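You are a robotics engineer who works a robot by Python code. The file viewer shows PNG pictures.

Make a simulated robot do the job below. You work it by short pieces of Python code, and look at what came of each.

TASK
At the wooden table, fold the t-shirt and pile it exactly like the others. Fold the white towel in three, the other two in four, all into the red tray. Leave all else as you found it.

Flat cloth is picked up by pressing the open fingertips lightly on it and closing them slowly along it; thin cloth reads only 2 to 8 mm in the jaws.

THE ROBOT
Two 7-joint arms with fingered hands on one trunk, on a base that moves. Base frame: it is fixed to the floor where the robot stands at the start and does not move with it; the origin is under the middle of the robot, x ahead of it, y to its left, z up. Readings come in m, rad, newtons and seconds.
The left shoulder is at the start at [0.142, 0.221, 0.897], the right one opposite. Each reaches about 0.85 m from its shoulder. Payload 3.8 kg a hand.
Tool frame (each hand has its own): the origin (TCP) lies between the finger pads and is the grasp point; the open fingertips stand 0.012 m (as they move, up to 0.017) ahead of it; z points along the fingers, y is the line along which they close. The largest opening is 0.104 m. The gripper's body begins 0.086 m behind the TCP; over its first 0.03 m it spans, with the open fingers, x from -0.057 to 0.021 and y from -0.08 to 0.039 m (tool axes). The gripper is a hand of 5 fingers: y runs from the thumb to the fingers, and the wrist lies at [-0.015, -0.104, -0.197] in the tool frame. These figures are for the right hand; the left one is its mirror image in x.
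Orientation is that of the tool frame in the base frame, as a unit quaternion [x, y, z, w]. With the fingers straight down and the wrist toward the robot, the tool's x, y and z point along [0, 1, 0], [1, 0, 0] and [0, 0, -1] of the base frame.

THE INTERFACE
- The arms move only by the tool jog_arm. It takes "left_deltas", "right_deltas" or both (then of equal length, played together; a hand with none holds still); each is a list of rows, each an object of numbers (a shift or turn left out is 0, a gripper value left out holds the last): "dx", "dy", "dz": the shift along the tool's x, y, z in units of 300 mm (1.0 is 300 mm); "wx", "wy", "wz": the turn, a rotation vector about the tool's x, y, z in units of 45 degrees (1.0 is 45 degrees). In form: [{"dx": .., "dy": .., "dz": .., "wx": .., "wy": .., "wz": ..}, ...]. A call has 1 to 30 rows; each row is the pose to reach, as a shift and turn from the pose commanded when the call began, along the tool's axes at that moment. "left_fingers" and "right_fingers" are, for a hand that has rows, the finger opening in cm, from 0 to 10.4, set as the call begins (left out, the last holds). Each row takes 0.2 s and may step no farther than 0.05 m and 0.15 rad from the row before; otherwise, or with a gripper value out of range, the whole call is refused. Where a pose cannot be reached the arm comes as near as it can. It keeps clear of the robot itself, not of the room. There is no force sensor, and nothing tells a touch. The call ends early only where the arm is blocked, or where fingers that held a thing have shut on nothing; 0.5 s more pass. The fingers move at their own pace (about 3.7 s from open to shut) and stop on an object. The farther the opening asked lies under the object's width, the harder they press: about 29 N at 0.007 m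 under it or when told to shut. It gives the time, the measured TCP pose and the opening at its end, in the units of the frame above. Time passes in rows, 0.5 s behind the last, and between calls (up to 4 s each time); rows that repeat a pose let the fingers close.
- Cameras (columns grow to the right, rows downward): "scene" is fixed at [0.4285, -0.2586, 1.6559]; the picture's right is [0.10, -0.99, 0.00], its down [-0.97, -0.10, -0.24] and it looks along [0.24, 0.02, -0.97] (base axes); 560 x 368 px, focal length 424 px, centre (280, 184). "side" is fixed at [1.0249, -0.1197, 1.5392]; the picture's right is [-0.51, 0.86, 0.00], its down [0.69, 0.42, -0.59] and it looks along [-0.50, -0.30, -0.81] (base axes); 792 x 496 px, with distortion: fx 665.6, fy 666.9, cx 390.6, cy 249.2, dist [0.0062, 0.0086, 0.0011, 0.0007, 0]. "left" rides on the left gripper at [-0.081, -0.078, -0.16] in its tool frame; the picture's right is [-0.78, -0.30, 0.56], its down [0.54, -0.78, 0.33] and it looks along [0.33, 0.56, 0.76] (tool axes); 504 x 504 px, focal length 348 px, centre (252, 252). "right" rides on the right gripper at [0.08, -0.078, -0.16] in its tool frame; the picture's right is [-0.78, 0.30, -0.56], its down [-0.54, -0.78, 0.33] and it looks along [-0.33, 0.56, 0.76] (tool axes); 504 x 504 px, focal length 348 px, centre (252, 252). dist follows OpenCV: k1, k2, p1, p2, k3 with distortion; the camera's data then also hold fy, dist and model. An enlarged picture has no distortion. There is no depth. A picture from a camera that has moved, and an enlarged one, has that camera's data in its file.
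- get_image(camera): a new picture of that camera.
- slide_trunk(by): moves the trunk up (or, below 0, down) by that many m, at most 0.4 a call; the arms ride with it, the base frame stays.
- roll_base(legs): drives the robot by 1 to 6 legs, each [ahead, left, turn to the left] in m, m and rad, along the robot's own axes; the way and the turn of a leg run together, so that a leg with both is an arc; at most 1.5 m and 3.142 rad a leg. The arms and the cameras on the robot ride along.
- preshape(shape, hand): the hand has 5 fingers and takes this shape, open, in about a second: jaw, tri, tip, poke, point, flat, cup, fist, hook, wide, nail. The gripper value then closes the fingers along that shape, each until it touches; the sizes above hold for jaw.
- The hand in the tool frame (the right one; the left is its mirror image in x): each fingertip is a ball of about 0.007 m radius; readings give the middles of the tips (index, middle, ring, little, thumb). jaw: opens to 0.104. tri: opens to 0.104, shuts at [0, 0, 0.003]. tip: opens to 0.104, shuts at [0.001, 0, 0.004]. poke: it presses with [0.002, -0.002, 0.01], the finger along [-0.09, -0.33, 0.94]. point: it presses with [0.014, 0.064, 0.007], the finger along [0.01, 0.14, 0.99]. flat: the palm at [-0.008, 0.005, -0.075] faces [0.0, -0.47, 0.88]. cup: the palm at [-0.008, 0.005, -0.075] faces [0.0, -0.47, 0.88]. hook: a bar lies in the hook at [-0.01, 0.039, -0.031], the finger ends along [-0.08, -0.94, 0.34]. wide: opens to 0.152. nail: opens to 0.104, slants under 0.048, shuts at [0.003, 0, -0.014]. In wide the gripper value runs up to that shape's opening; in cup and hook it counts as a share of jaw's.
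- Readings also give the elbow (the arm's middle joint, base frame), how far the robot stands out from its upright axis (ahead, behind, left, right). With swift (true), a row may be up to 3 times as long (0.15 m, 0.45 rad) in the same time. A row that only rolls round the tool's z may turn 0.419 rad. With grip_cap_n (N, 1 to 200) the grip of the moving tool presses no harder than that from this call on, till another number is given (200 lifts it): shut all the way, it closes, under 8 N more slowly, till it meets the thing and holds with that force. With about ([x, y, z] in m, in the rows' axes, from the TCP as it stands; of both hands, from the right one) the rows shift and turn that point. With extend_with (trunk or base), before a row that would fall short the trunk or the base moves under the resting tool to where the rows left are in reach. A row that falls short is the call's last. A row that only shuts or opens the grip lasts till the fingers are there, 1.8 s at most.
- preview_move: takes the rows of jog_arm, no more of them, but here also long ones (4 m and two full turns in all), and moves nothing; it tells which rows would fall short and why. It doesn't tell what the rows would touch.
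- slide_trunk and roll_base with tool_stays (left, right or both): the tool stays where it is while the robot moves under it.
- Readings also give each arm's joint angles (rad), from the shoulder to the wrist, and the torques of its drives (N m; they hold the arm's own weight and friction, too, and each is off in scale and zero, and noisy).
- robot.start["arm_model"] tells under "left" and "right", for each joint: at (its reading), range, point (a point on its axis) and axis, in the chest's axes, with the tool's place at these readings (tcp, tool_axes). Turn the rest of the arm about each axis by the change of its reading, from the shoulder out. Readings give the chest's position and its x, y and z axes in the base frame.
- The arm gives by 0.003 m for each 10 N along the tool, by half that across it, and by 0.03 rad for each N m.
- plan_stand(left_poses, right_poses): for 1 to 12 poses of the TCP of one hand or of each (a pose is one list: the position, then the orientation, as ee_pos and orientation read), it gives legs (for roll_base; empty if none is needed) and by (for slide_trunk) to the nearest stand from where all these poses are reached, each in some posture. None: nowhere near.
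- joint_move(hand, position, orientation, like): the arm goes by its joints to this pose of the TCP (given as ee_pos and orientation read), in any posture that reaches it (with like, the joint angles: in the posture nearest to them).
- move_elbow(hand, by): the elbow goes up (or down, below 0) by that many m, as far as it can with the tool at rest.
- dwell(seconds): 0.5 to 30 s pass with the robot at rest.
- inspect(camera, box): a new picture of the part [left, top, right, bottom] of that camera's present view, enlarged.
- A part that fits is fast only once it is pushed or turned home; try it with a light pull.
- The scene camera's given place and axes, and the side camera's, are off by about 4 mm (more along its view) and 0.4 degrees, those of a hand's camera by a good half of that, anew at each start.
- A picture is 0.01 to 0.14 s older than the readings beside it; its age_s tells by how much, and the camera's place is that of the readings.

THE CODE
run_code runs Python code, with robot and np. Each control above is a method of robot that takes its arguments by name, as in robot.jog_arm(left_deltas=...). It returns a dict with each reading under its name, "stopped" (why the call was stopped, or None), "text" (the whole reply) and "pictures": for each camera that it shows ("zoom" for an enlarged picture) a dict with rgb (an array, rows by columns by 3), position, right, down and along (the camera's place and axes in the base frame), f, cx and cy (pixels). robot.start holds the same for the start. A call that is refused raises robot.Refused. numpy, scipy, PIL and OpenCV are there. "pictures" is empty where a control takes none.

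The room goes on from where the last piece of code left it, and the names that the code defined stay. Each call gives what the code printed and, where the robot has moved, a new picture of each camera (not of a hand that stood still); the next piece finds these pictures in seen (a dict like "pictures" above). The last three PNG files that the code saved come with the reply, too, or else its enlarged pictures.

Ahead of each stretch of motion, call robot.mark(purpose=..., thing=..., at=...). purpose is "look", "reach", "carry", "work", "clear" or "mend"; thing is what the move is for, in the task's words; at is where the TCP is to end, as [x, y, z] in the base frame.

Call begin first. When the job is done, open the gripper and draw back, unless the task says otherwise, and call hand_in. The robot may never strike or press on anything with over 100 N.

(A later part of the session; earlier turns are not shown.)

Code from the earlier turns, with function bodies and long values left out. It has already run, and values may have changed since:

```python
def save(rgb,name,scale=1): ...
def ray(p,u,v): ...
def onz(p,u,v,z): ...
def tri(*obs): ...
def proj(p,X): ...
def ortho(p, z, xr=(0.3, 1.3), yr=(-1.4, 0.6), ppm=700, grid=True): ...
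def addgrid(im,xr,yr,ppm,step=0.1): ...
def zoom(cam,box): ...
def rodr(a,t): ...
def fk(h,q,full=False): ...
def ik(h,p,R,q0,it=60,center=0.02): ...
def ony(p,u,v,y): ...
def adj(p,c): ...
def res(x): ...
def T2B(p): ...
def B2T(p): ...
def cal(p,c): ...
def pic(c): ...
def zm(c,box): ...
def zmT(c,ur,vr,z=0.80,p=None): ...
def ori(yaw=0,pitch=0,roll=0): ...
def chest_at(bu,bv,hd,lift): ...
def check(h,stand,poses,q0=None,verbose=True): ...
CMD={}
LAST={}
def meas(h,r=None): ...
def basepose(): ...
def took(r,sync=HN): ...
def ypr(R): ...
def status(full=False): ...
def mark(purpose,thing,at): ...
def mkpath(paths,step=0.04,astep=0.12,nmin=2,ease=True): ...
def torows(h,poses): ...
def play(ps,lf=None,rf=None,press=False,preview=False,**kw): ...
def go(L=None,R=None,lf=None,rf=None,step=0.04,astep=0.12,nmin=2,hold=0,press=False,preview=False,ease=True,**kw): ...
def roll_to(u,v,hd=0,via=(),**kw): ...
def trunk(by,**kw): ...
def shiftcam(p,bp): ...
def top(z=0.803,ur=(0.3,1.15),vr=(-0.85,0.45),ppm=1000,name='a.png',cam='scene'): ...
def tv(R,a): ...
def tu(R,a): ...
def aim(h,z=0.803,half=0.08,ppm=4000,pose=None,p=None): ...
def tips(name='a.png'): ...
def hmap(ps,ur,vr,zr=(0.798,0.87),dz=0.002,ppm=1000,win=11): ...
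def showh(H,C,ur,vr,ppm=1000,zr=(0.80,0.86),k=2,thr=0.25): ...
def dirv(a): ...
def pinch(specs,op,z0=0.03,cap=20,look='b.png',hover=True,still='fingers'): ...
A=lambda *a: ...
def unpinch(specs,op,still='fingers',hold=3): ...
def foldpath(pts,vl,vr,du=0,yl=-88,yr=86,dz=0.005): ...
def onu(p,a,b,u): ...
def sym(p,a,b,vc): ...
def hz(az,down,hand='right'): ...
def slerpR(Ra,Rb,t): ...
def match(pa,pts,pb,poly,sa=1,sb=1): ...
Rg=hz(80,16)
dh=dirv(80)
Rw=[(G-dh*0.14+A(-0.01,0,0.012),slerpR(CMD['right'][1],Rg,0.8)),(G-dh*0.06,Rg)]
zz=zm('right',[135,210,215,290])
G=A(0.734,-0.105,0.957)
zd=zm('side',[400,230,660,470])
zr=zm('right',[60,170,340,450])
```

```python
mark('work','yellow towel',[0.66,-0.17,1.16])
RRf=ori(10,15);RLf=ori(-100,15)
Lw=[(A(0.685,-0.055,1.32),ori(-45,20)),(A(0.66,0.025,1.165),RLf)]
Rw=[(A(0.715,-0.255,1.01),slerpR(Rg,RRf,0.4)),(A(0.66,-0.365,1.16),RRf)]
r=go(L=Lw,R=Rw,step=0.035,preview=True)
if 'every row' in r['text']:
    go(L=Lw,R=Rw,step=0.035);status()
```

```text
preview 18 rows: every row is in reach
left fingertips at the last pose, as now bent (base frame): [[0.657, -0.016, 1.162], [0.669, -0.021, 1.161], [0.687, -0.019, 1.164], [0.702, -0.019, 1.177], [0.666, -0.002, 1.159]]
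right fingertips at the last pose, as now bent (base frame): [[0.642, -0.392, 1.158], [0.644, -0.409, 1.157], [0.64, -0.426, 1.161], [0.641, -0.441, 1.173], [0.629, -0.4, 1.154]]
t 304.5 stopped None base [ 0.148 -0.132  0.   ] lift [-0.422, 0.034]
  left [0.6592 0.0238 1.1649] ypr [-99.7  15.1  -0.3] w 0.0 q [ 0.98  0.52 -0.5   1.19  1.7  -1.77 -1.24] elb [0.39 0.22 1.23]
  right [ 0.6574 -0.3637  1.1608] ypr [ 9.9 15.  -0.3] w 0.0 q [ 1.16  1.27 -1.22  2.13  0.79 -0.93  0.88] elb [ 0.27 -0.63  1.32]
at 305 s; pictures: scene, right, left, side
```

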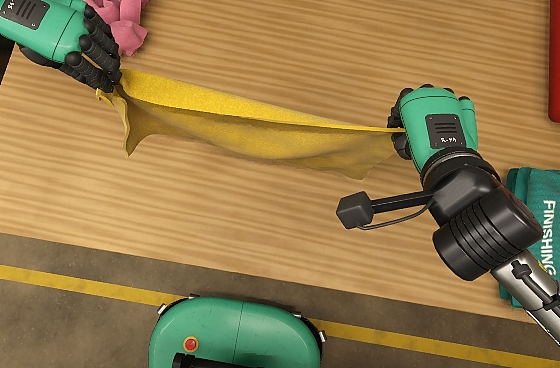

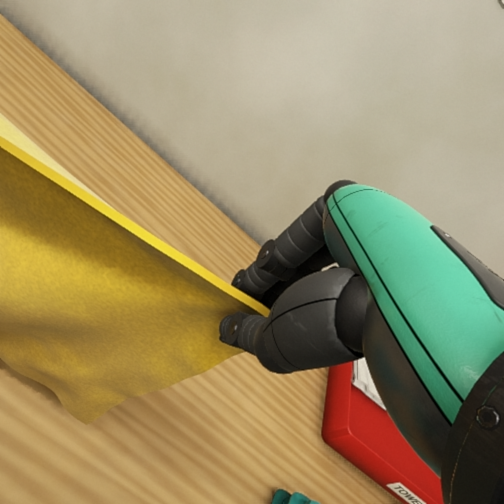

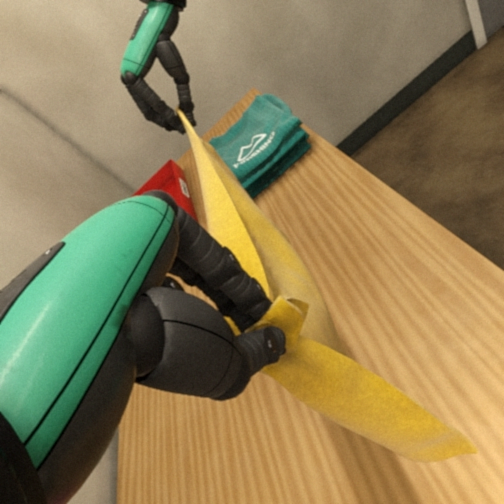

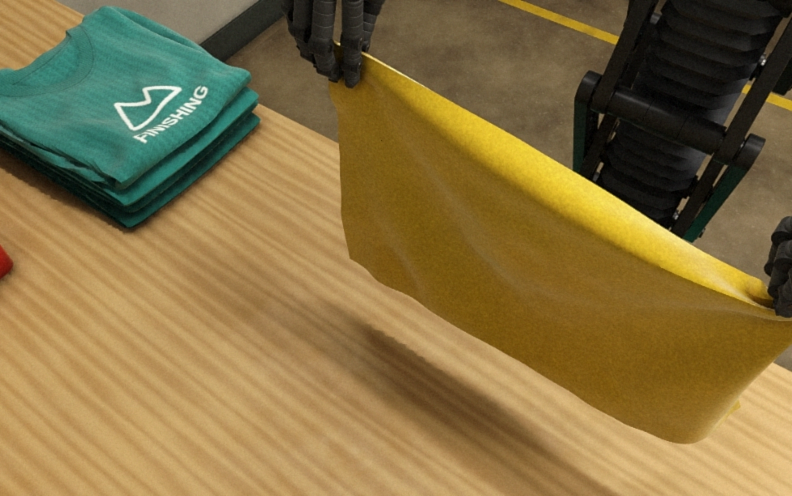

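```python
ps={c:pic(c) for c in ['scene','side','left','right']}
print('BR',tri((ps['scene'],363,179),(ps['side'],350,258),(ps['right'],86,424)))
print('BL',tri((ps['scene'],129,157),(ps['left'],477,452)))
print('BL side',tri((ps['scene'],129,157),(ps['side'],741,408)))
save(zm('scene',[70,40,250,190])['rgb'],'a.png',2)
save(zm('left',[180,200,500,504])['rgb'],'b.png',1.5)
```

```text
BR (array([ 0.6648, -0.3667,  0.8767]), [0.0019, 0.001, 0.0023])
BL (array([0.6286, 0.0667, 0.9257]), [0.003, 0.003])
BL side (array([0.6253, 0.0709, 0.9256]), [0.0034, 0.0034])
at 308 s; pictures: a.png, b.png
```

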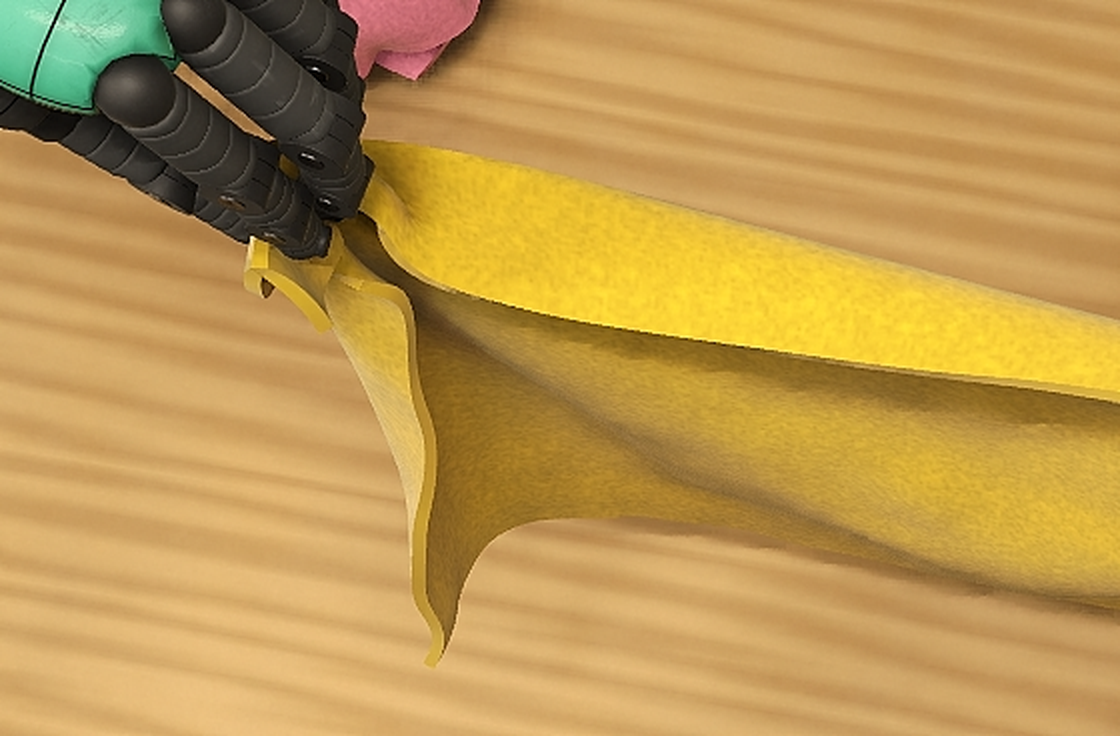

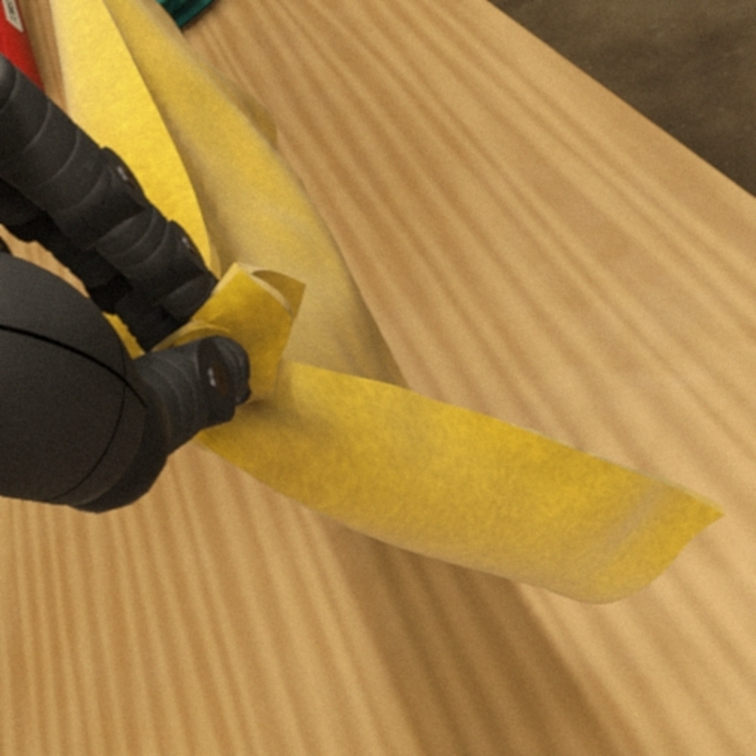

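```python
def laypath(ub):
    Rw=[(A(ub+0.01,-0.368,1.10),ori(10,-5)),(A(ub+0.025,-0.368,1.07),ori(10,-8)),(A(ub+0.09,-0.368,1.005),ori(10,-8)),(A(ub+0.16,-0.368,0.94),ori(10,0))]
    Lw=[(A(ub+0.01,0.028,1.06),ori(-105,15)),(A(ub+0.025,0.028,1.03),ori(-105,15)),(A(ub+0.09,0.028,0.97),tv(ori(-105,15),-5)),(A(ub+0.16,0.028,0.91),tv(ori(-105,15),-12))]
    return Lw,Rw
for lift in [0.36,0.30]:
    Lw,Rw=laypath(0.55)
    check('left',(0.148,-0.132,0,lift),Lw,q0=LAST['left_joint angles']);check('right',(0.148,-0.132,0,lift),Rw+[(A(0.575,-0.368,0.85),ori(10,45))],q0=LAST['right_joint angles'])
```

```text
left [0.56 0.03 1.06] err 0.000 0.00 q [ 0.83  0.91 -0.77  1.64  2.02 -1.5  -1.27] margin 0.51 j6 elbow [0.32 0.31 1.17]
left [0.58 0.03 1.03] err 0.000 0.00 q [ 0.85  0.87 -0.85  1.54  2.01 -1.47 -1.35] margin 0.54 j6 elbow [0.33 0.3  1.17]
left [0.64 0.03 0.97] err 0.000 0.00 q [ 0.92  0.68 -0.92  1.18  1.93 -1.45 -1.6 ] margin 0.56 j6 elbow [0.36 0.26 1.16]
left [0.71 0.03 0.91] err 0.000 0.00 q [ 1.03  0.37 -0.89  0.56  1.81 -1.45 -1.99] margin 0.53 j4 elbow [0.41 0.17 1.16]
right [ 0.56 -0.37  1.1 ] err 0.000 0.00 q [ 1.26  1.35 -1.19  2.25  1.19 -1.25  0.76] margin 0.26 j4 elbow [ 0.25 -0.63  1.27]
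right [ 0.58 -0.37  1.07] err 0.000 0.00 q [ 1.22  1.28 -1.23  2.16  1.16 -1.24  0.73] margin 0.36 j4 elbow [ 0.27 -0.62  1.26]
right [ 0.64 -0.37  1.  ] err 0.000 0.00 q [ 1.13  1.09 -1.27  1.87  1.06 -1.13  0.65] margin 0.65 j4 elbow [ 0.31 -0.6   1.23]
right [ 0.71 -0.37  0.94] err 0.000 0.00 q [ 1.01  0.92 -1.26  1.58  0.88 -0.87  0.61] margin 0.93 j4 elbow [ 0.33 -0.57  1.19]
right [ 0.57 -0.37  0.85] err 0.000 0.00 q [-0.15  0.97 -0.75  1.79 -1.52 -0.65  2.33] margin 0.68 j7 elbow [ 0.15 -0.58  1.11]
left [0.56 0.03 1.06] err 0.000 0.00 q [ 0.97  0.94 -0.79  1.68  2.1  -1.53 -1.17] margin 0.48 j6 elbow [0.33 0.31 1.14]
left [0.58 0.03 1.03] err 0.000 0.00 q [ 0.98  0.91 -0.86  1.6   2.09 -1.5  -1.25] margin 0.50 j6 elbow [0.33 0.31 1.13]
left [0.64 0.03 0.97] err 0.000 0.00 q [ 1.02  0.75 -0.94  1.29  1.99 -1.48 -1.49] margin 0.53 j6 elbow [0.37 0.27 1.12]
left [0.71 0.03 0.91] err 0.000 0.00 q [ 1.07  0.51 -0.94  0.83  1.88 -1.46 -1.81] margin 0.55 j6 elbow [0.4  0.21 1.11]
right [ 0.56 -0.37  1.1 ] err 0.000 0.00 q [ 1.43  1.33 -1.16  2.23  1.34 -1.38  0.73] margin 0.28 j4 elbow [ 0.26 -0.63  1.23]
right [ 0.58 -0.37  1.07] err 0.000 0.00 q [ 1.43  1.28 -1.25  2.16  1.31 -1.35  0.71] margin 0.36 j4 elbow [ 0.27 -0.62  1.22]
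right [ 0.64 -0.37  1.  ] err 0.000 0.00 q [ 1.32  1.12 -1.31  1.91  1.18 -1.22  0.64] margin 0.61 j4 elbow [ 0.31 -0.6   1.2 ]
right [ 0.71 -0.37  0.94] err 0.000 0.00 q [ 1.17  0.98 -1.3   1.68  0.98 -0.96  0.61] margin 0.84 j4 elbow [ 0.33 -0.58  1.16]
right [ 0.57 -0.37  0.85] err 0.000 0.00 q [ 0.11  1.22 -1.04  2.02 -1.23 -0.81  2.23] margin 0.49 j4 elbow [ 0.19 -0.62  1.11]
at 308 s; pictures: none, as the robot has not moved
```

```python
mark('work','yellow towel',[0.71,-0.17,0.93])
go(L=[(A(0.555,0.030,1.125),ori(-105,15))],R=[(A(0.555,-0.368,1.16),ori(10,-3))],step=0.025)
trunk(-0.058)
Rw=[(A(0.585,-0.368,1.08),ori(10,-8)),(A(0.65,-0.368,1.015),ori(10,-8)),(A(0.715,-0.368,0.95),ori(10,0))]
Lw=[(A(0.585,0.030,1.043),ori(-105,15)),(A(0.65,0.030,0.978),tv(ori(-105,15),-5)),(A(0.715,0.030,0.915),tv(ori(-105,15),-14))]
r=go(L=Lw,R=Rw,step=0.025,preview=True)
if 'every row' in r['text']:
    go(L=Lw,R=Rw,step=0.025);status()
    top(0.803,(0.45,0.90),(-0.48,0.17),1600,'b.png')
```

```text
preview 11 rows: every row is in reach
left fingertips at the last pose, as now bent (base frame): [[0.711, -0.013, 0.91], [0.724, -0.017, 0.91], [0.74, -0.017, 0.918], [0.752, -0.019, 0.934], [0.719, 0.002, 0.908]]
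right fingertips at the last pose, as now bent (base frame): [[0.698, -0.398, 0.944], [0.699, -0.415, 0.944], [0.697, -0.433, 0.949], [0.701, -0.447, 0.961], [0.685, -0.406, 0.945]]
t 314.0 stopped None base [ 0.148 -0.132  0.   ] lift [-0.364, 0.092]
  left [0.7139 0.0298 0.9131] ypr [-108.3   11.    13.7] w 0.0 q [ 0.92  0.33 -0.5   0.68  1.45 -1.54 -1.97] elb [0.4  0.17 1.14]
  right [ 0.7151 -0.3678  0.948 ] ypr [10.  -0.2  0. ] w 0.0 q [ 0.78  0.84 -0.9   1.61  0.78 -1.01  0.49] elb [ 0.33 -0.56  1.15]
at 314 s; pictures: scene, right, left, side, b.png
```

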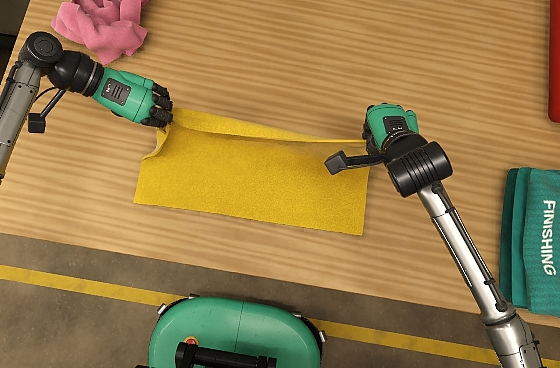

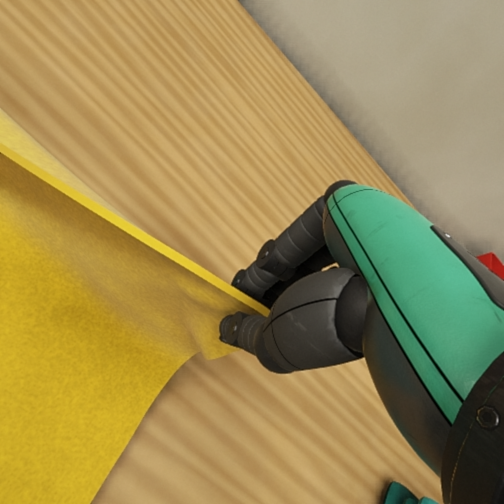

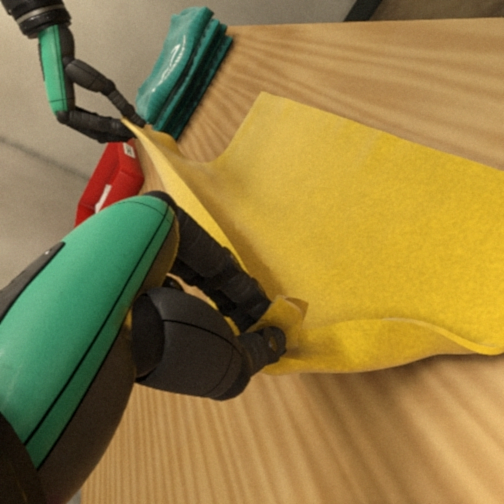

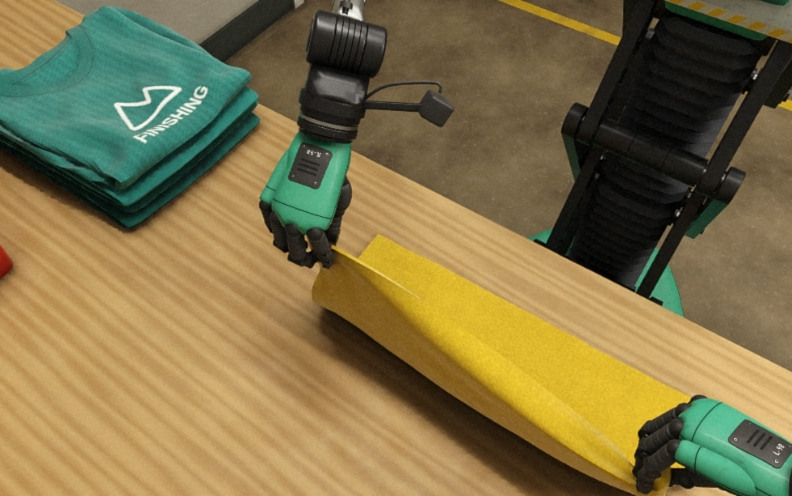

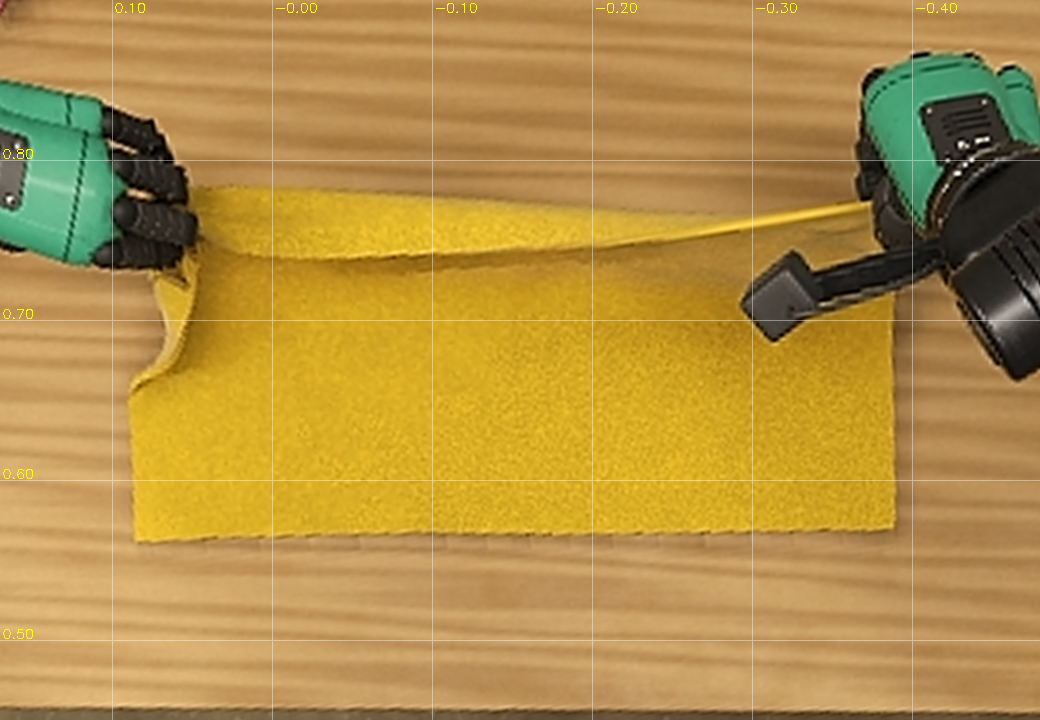

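```python
mark('work','yellow towel',[0.61,-0.17,0.86])
Rw=[(A(0.70,-0.368,0.932),ori(8,12)),(A(0.655,-0.368,0.895),ori(6,32)),(A(0.607,-0.368,0.858),ori(5,45))]
Lw=[(A(0.705,0.031,0.903),tv(ori(-115,12),-14)),(A(0.668,0.032,0.882),tv(ori(-132,10),-10)),(A(0.635,0.033,0.864),tv(ori(-148,8),-8))]
r=go(L=Lw,R=Rw,step=0.02,preview=True)
if 'every row' in r['text']:
    go(L=Lw,R=Rw,step=0.02);status()
    top(0.806,(0.45,0.90),(-0.48,0.17),1600,'b.png')
    save(zmT('scene',(0.54,0.74),(-0.05,0.13),0.83)['rgb'],'a.png',1.8)
```

```text
preview 10 rows: every row is in reach
left fingertips at the last pose, as now bent (base frame): [[0.63, -0.001, 0.86], [0.637, -0.012, 0.859], [0.649, -0.025, 0.865], [0.655, -0.038, 0.879], [0.646, 0.005, 0.86]]
right fingertips at the last pose, as now bent (base frame): [[0.593, -0.393, 0.858], [0.593, -0.41, 0.858], [0.587, -0.427, 0.858], [0.58, -0.442, 0.868], [0.583, -0.399, 0.849]]
t 316.8 stopped None base [ 0.148 -0.132  0.   ] lift [-0.364, 0.092]
  left [0.635  0.0335 0.8637] ypr [-148.3    1.6    4.1] w 0.0 q [ 0.97  0.24 -0.78  0.61  1.26 -1.84 -2.39] elb [0.41 0.13 1.14]
  right [ 0.6071 -0.3682  0.8585] ypr [ 4.8 44.8 -0.1] w 0.0 q [-0.35  0.49 -0.24  1.79 -1.68 -0.27  2.09] elb [ 0.1  -0.49  1.04]
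at 317 s; pictures: scene, right, left, side, b.png, a.png
```

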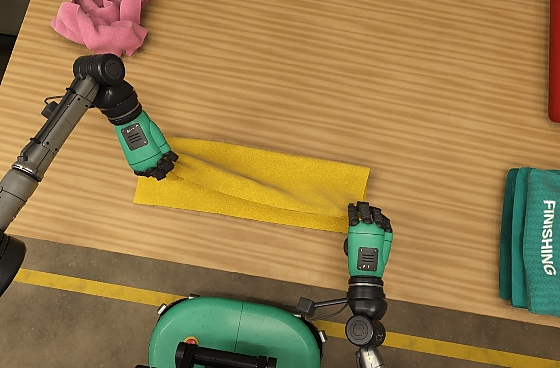

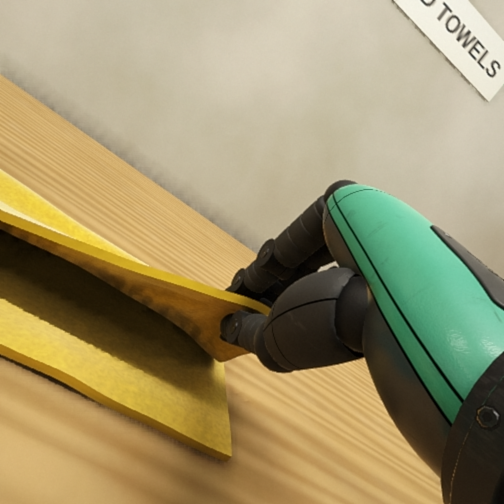

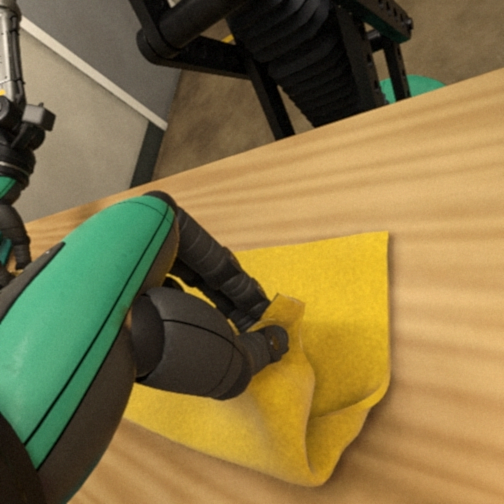

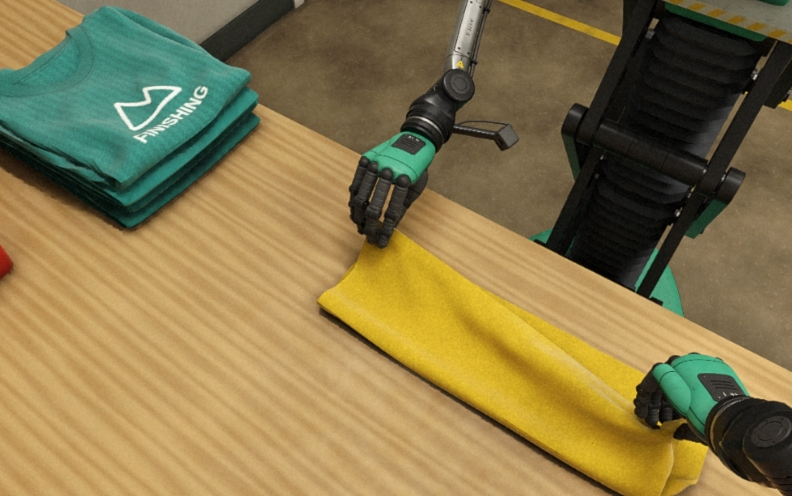

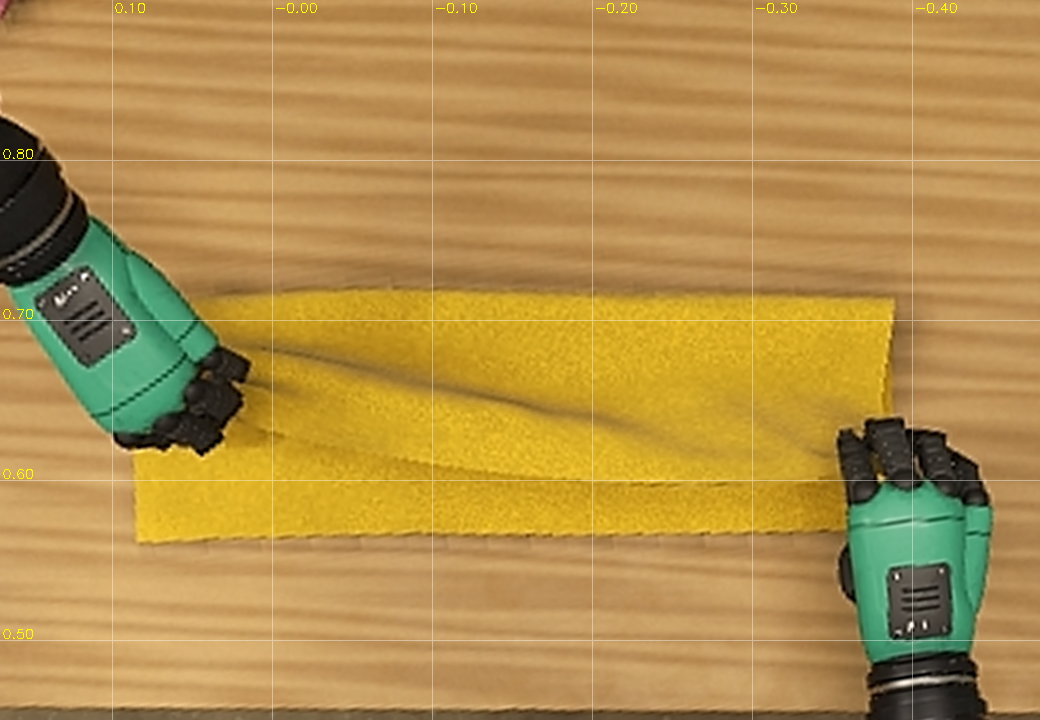

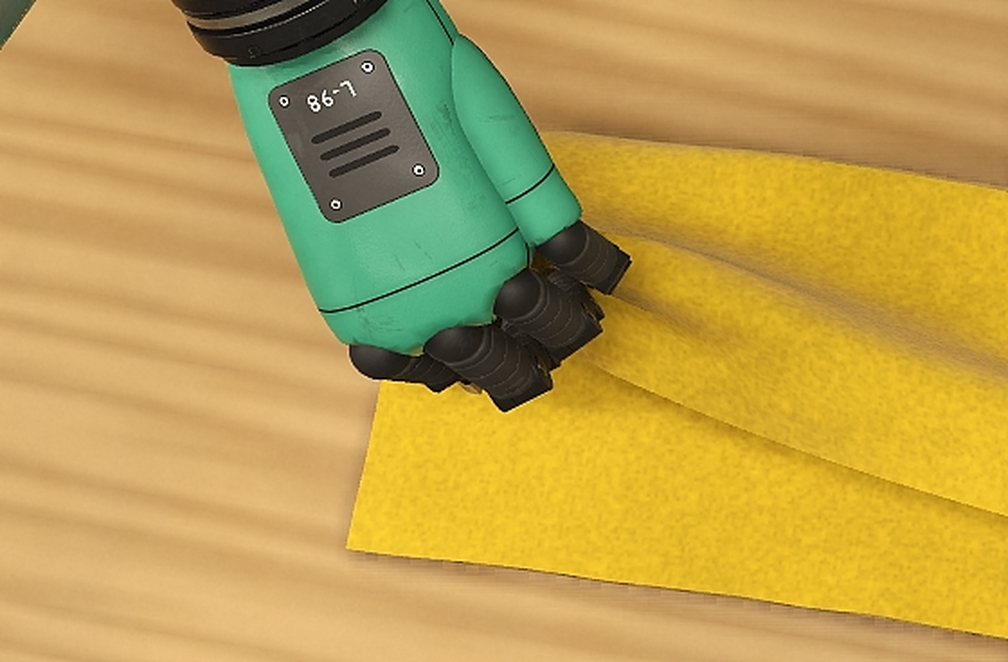

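```python
Lw=[(A(0.615,0.046,0.866),tv(ori(-152,8),-8)),(A(0.596,0.051,0.860),tv(ori(-155,8),-8))]
Rw=[(A(0.603,-0.369,0.855),ori(5,46)),(A(0.599,-0.369,0.850),ori(5,48))]
r=go(L=Lw,R=Rw,step=0.015,preview=True)
if 'every row' in r['text']:
    go(L=Lw,R=Rw,step=0.015);status()
    top(0.806,(0.45,0.90),(-0.48,0.17),1600,'b.png')
    save(zm('left',[150,180,474,504])['rgb'],'a.png',1.8)
```

```text
preview 5 rows: every row is in reach
left fingertips at the last pose, as now bent (base frame): [[0.592, 0.019, 0.856], [0.599, 0.008, 0.856], [0.608, -0.006, 0.861], [0.612, -0.02, 0.874], [0.608, 0.025, 0.857]]
right fingertips at the last pose, as now bent (base frame): [[0.586, -0.393, 0.851], [0.585, -0.409, 0.849], [0.579, -0.428, 0.85], [0.572, -0.443, 0.859], [0.576, -0.4, 0.841]]
t 318.3 stopped None base [ 0.148 -0.132  0.   ] lift [-0.364, 0.092]
  left [0.5961 0.0501 0.8601] ypr [-155.2    0.4    3.3] w 0.0 q [ 0.82  0.39 -0.78  0.96  1.26 -1.9  -2.34] elb [0.38 0.18 1.11]
  right [ 0.5987 -0.3687  0.8502] ypr [ 5.2 48.3  0.3] w 0.0 q [-0.32  0.6  -0.37  1.73 -1.85 -0.44  2.35] elb [ 0.11 -0.51  1.05]
at 318 s; pictures: scene, right, left, side, b.png, a.png
```

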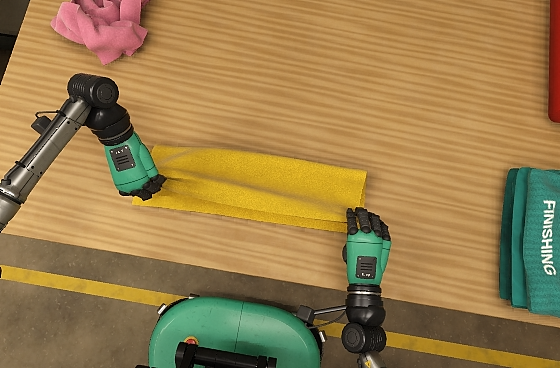

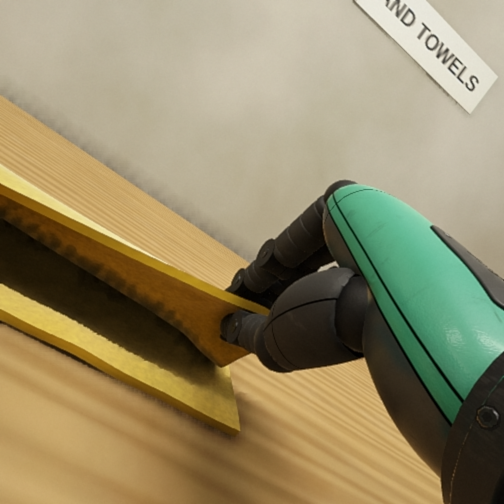

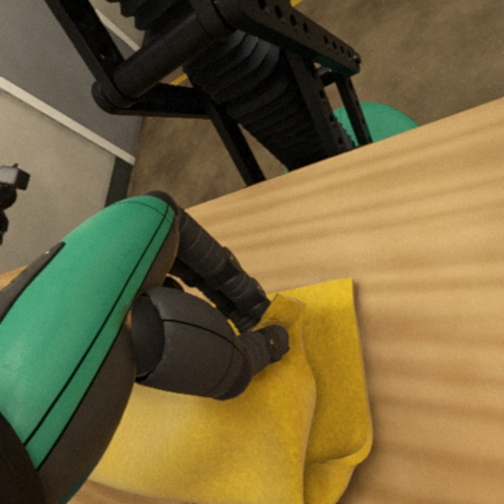

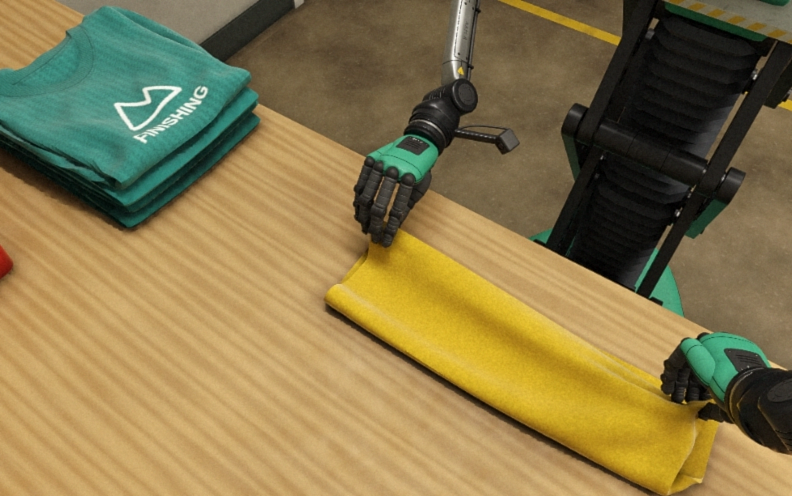

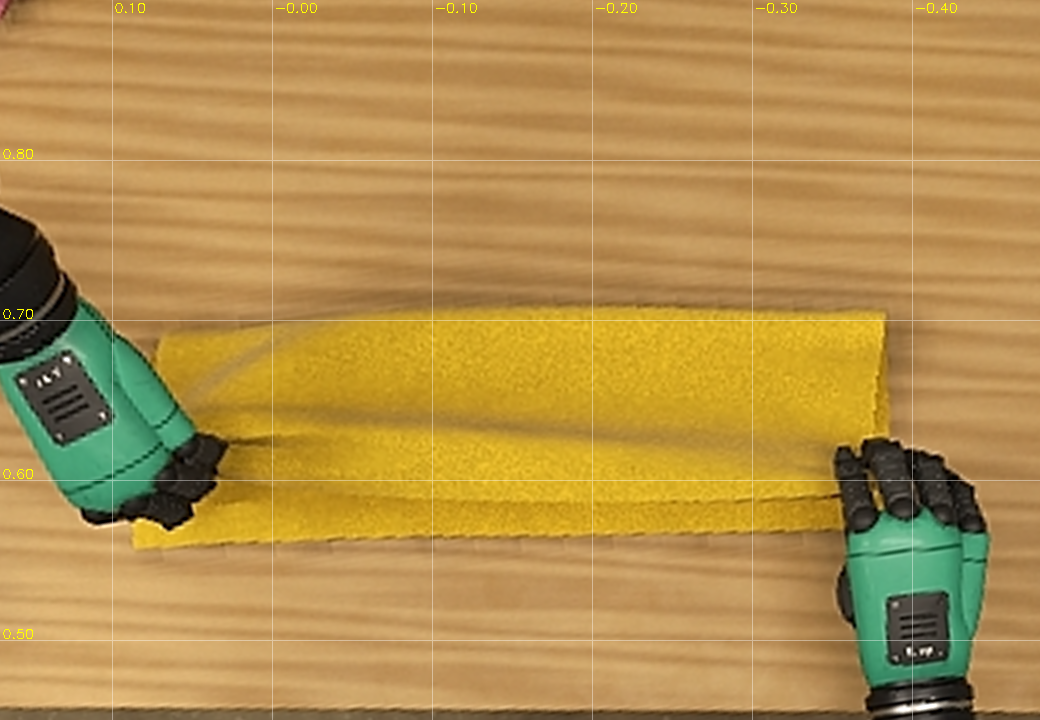

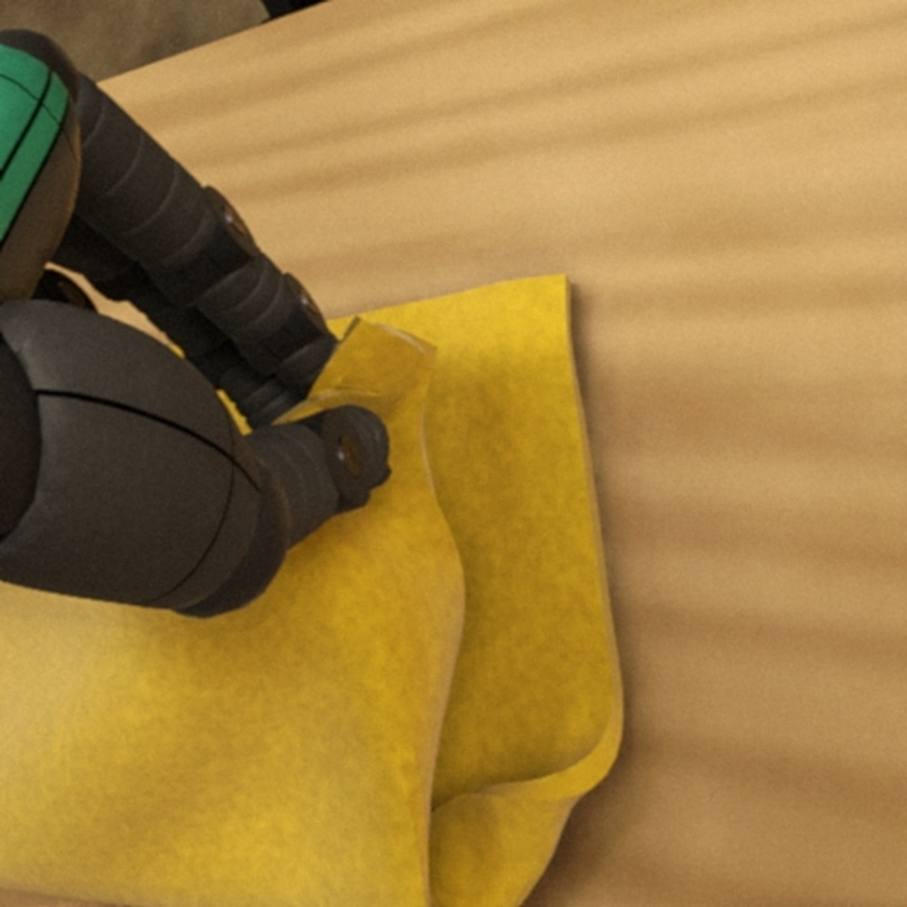

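```python
mark('mend','yellow towel',[0.69,-0.16,0.98])
Lw=[(A(0.63,0.050,0.91),tv(ori(-158,8),-15)),(A(0.685,0.050,0.968),tv(ori(-162,8),-26))]
Rw=[(A(0.635,-0.369,0.915),ori(5,35)),(A(0.685,-0.369,1.0),ori(5,15))]
r=go(L=Lw,R=Rw,step=0.025,preview=True)
if 'every row' in r['text']:
    go(L=Lw,R=Rw,step=0.025);status()
    save(zmT('scene',(0.54,0.78),(-0.08,0.14),0.85)['rgb'],'a.png',1.8)
```

```text
preview 9 rows: every row is in reach
left fingertips at the last pose, as now bent (base frame): [[0.682, 0.014, 0.962], [0.687, 0.003, 0.963], [0.693, -0.012, 0.972], [0.691, -0.026, 0.984], [0.697, 0.02, 0.968]]
right fingertips at the last pose, as now bent (base frame): [[0.671, -0.398, 0.997], [0.67, -0.414, 0.996], [0.665, -0.432, 1.0], [0.664, -0.447, 1.012], [0.657, -0.405, 0.994]]
t 320.6 stopped None base [ 0.148 -0.132  0.   ] lift [-0.364, 0.092]
  left [0.6852 0.0501 0.9681] ypr [-161.6  -16.7    8.2] w 0.0 q [ 1.05  0.43 -0.86  1.06  1.26 -1.86 -2.4 ] elb [0.41 0.19 1.17]
  right [ 0.6847 -0.369   0.9998] ypr [ 5.3 14.6 -0.3] w 0.0 q [ 0.5   0.98 -0.68  1.98  0.46 -0.96  0.78] elb [ 0.27 -0.59  1.15]
at 321 s; pictures: scene, right, left, side, a.png
```

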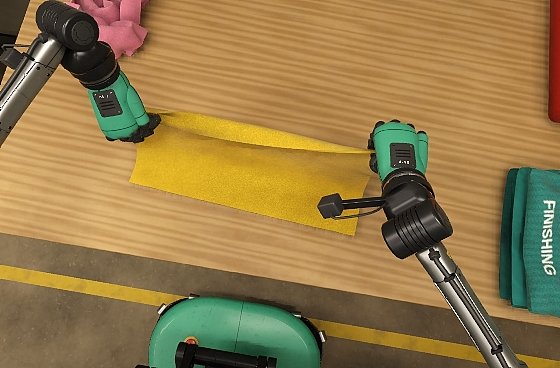

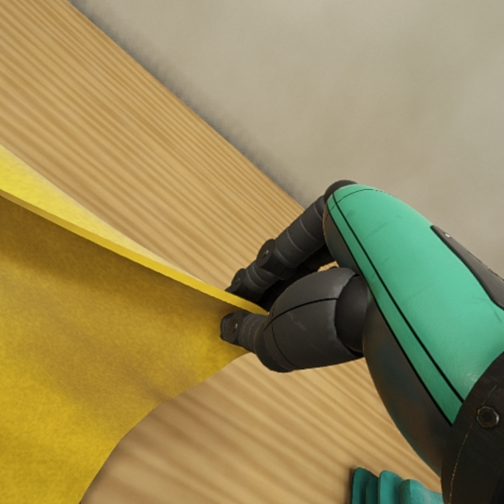

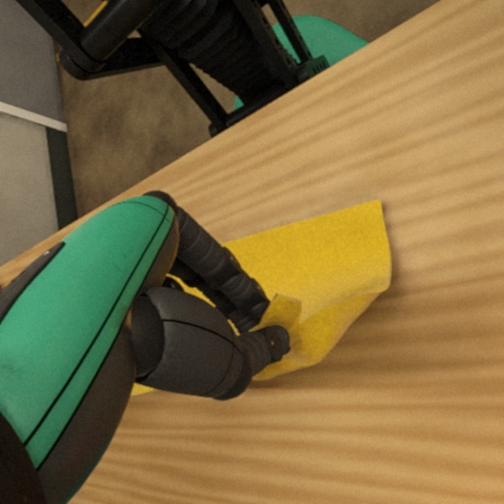

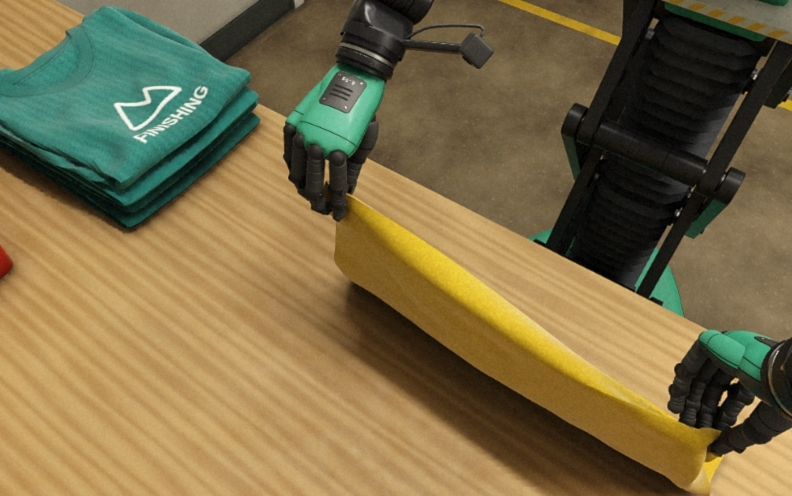

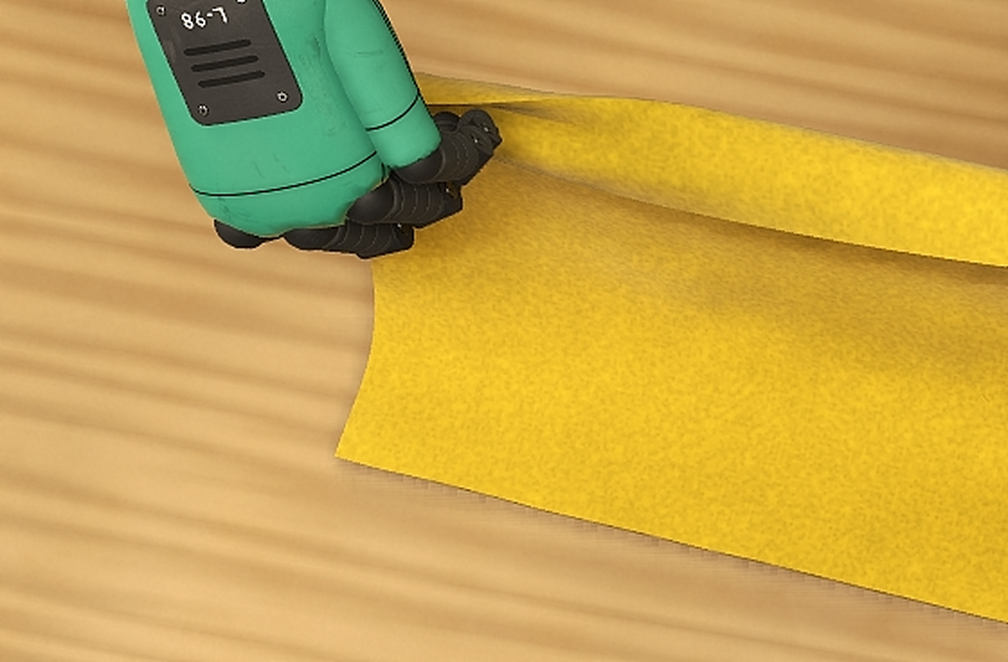

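```python
save(zm('left',[220,180,430,390])['rgb'],'a.png',1.8)
save(zm('side',[620,376,792,496])['rgb'],'c.png',1.2)
top(0.803,(0.45,0.90),(-0.48,0.17),1600,'b.png')
```

```text
at 321 s; pictures: a.png, c.png, b.png
```

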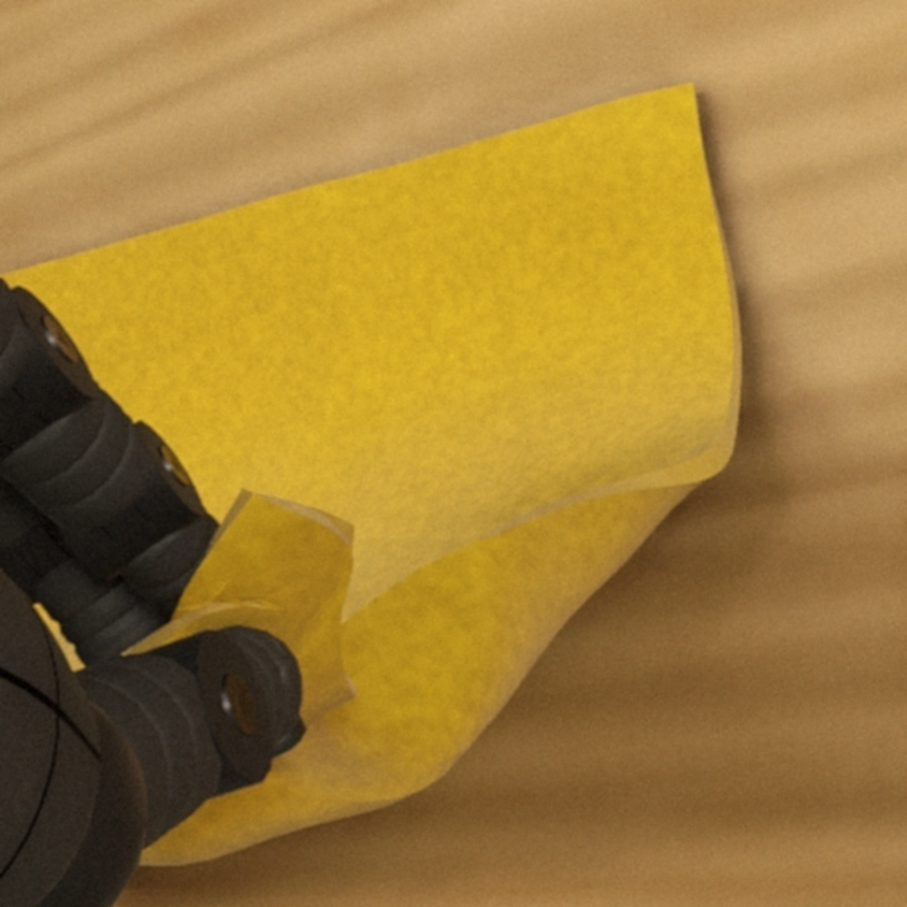

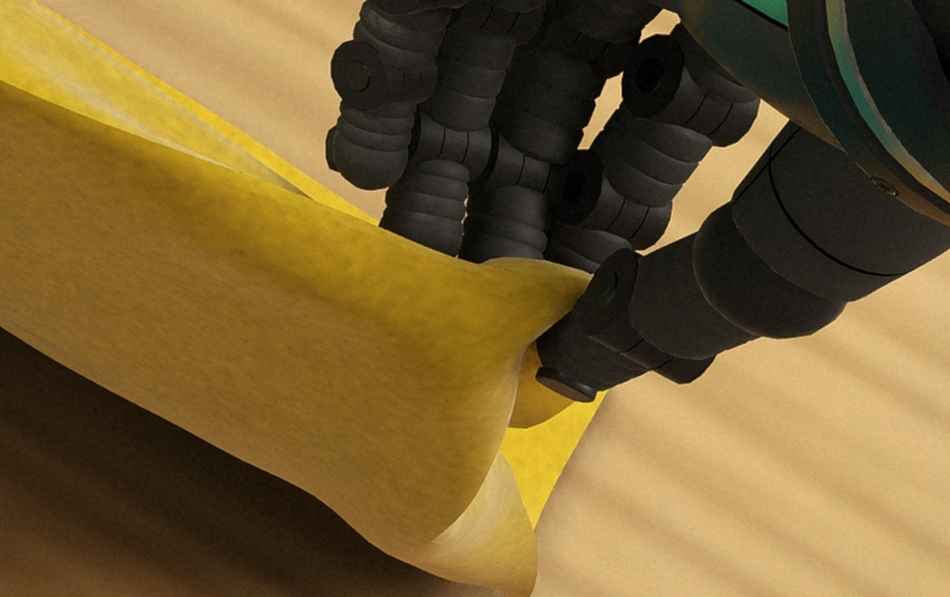

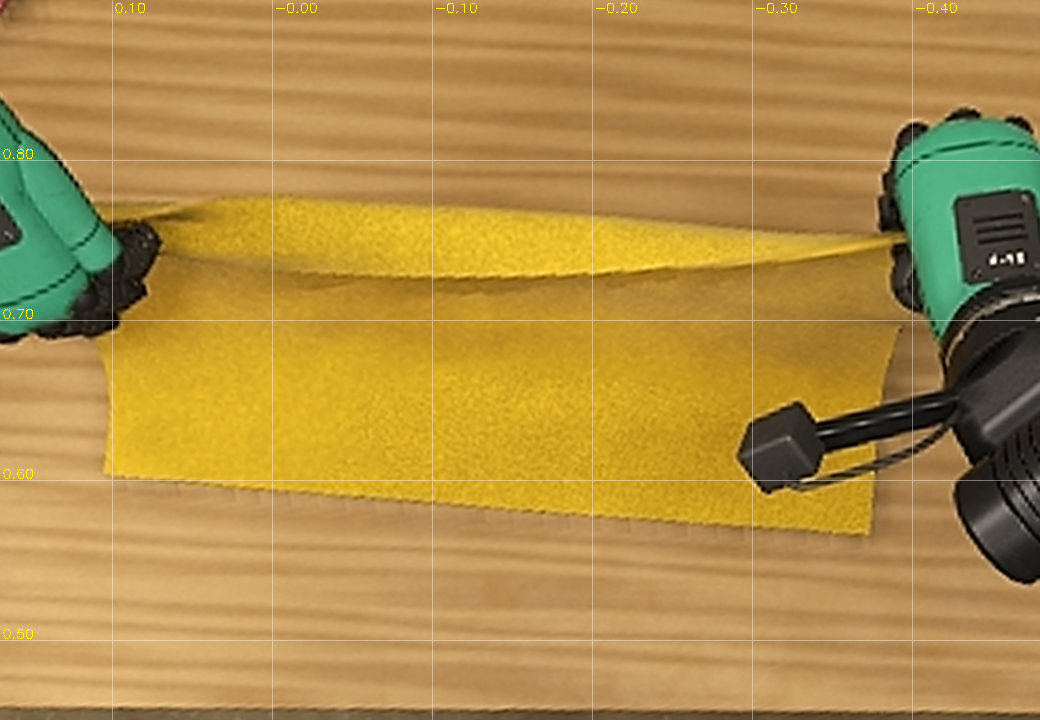

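```python
mark('work','yellow towel',[0.63,-0.15,0.87])
Lw=[(A(0.722,0.054,0.925),tv(ori(-155,8),-30)),(A(0.70,0.060,0.90),tv(ori(-158,8),-24)),(A(0.66,0.063,0.885),tv(ori(-160,8),-15))]
Rw=[(A(0.70,-0.362,0.945),ori(3,15)),(A(0.66,-0.358,0.90),ori(1,32)),(A(0.607,-0.354,0.858),ori(0,45))]
r=go(L=Lw,R=Rw,step=0.02,preview=True)
if 'every row' in r['text']:
    go(L=Lw,R=Rw,step=0.02)
    mark('clear','yellow towel',[0.65,0.09,0.90])
    go(L=[(A(0.648,0.085,0.898),tv(ori(-160,8),-15))],lf=4.5,nmin=7,ease=False,hold=2);status()
    top(0.806,(0.45,0.90),(-0.48,0.17),1600,'b.png')
    save(zm('left',[150,180,474,504])['rgb'],'a.png',1.8)
```

```text
preview 11 rows: every row is in reach
left fingertips at the last pose, as now bent (base frame): [[0.657, 0.028, 0.88], [0.663, 0.018, 0.88], [0.67, 0.002, 0.887], [0.671, -0.012, 0.9], [0.673, 0.034, 0.883]]
right fingertips at the last pose, as now bent (base frame): [[0.597, -0.379, 0.858], [0.594, -0.395, 0.857], [0.587, -0.412, 0.857], [0.579, -0.427, 0.867], [0.586, -0.384, 0.849]]
t 326.1 stopped None base [ 0.148 -0.132  0.   ] lift [-0.364, 0.092]
  left [0.6471 0.0857 0.8974] ypr [-160.1   -6.1    5.3] w 0.0458 q [ 0.98  0.41 -0.86  0.86  1.26 -1.89 -2.52] elb [0.4  0.18 1.15]
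  right [ 0.6083 -0.3529  0.858 ] ypr [-0.3 45.1  0.1] w 0.0 q [-0.27  0.56 -0.41  1.79 -1.44 -0.5   1.92] elb [ 0.12 -0.5   1.04]
at 326 s; pictures: scene, right, left, side, b.png, a.png
```

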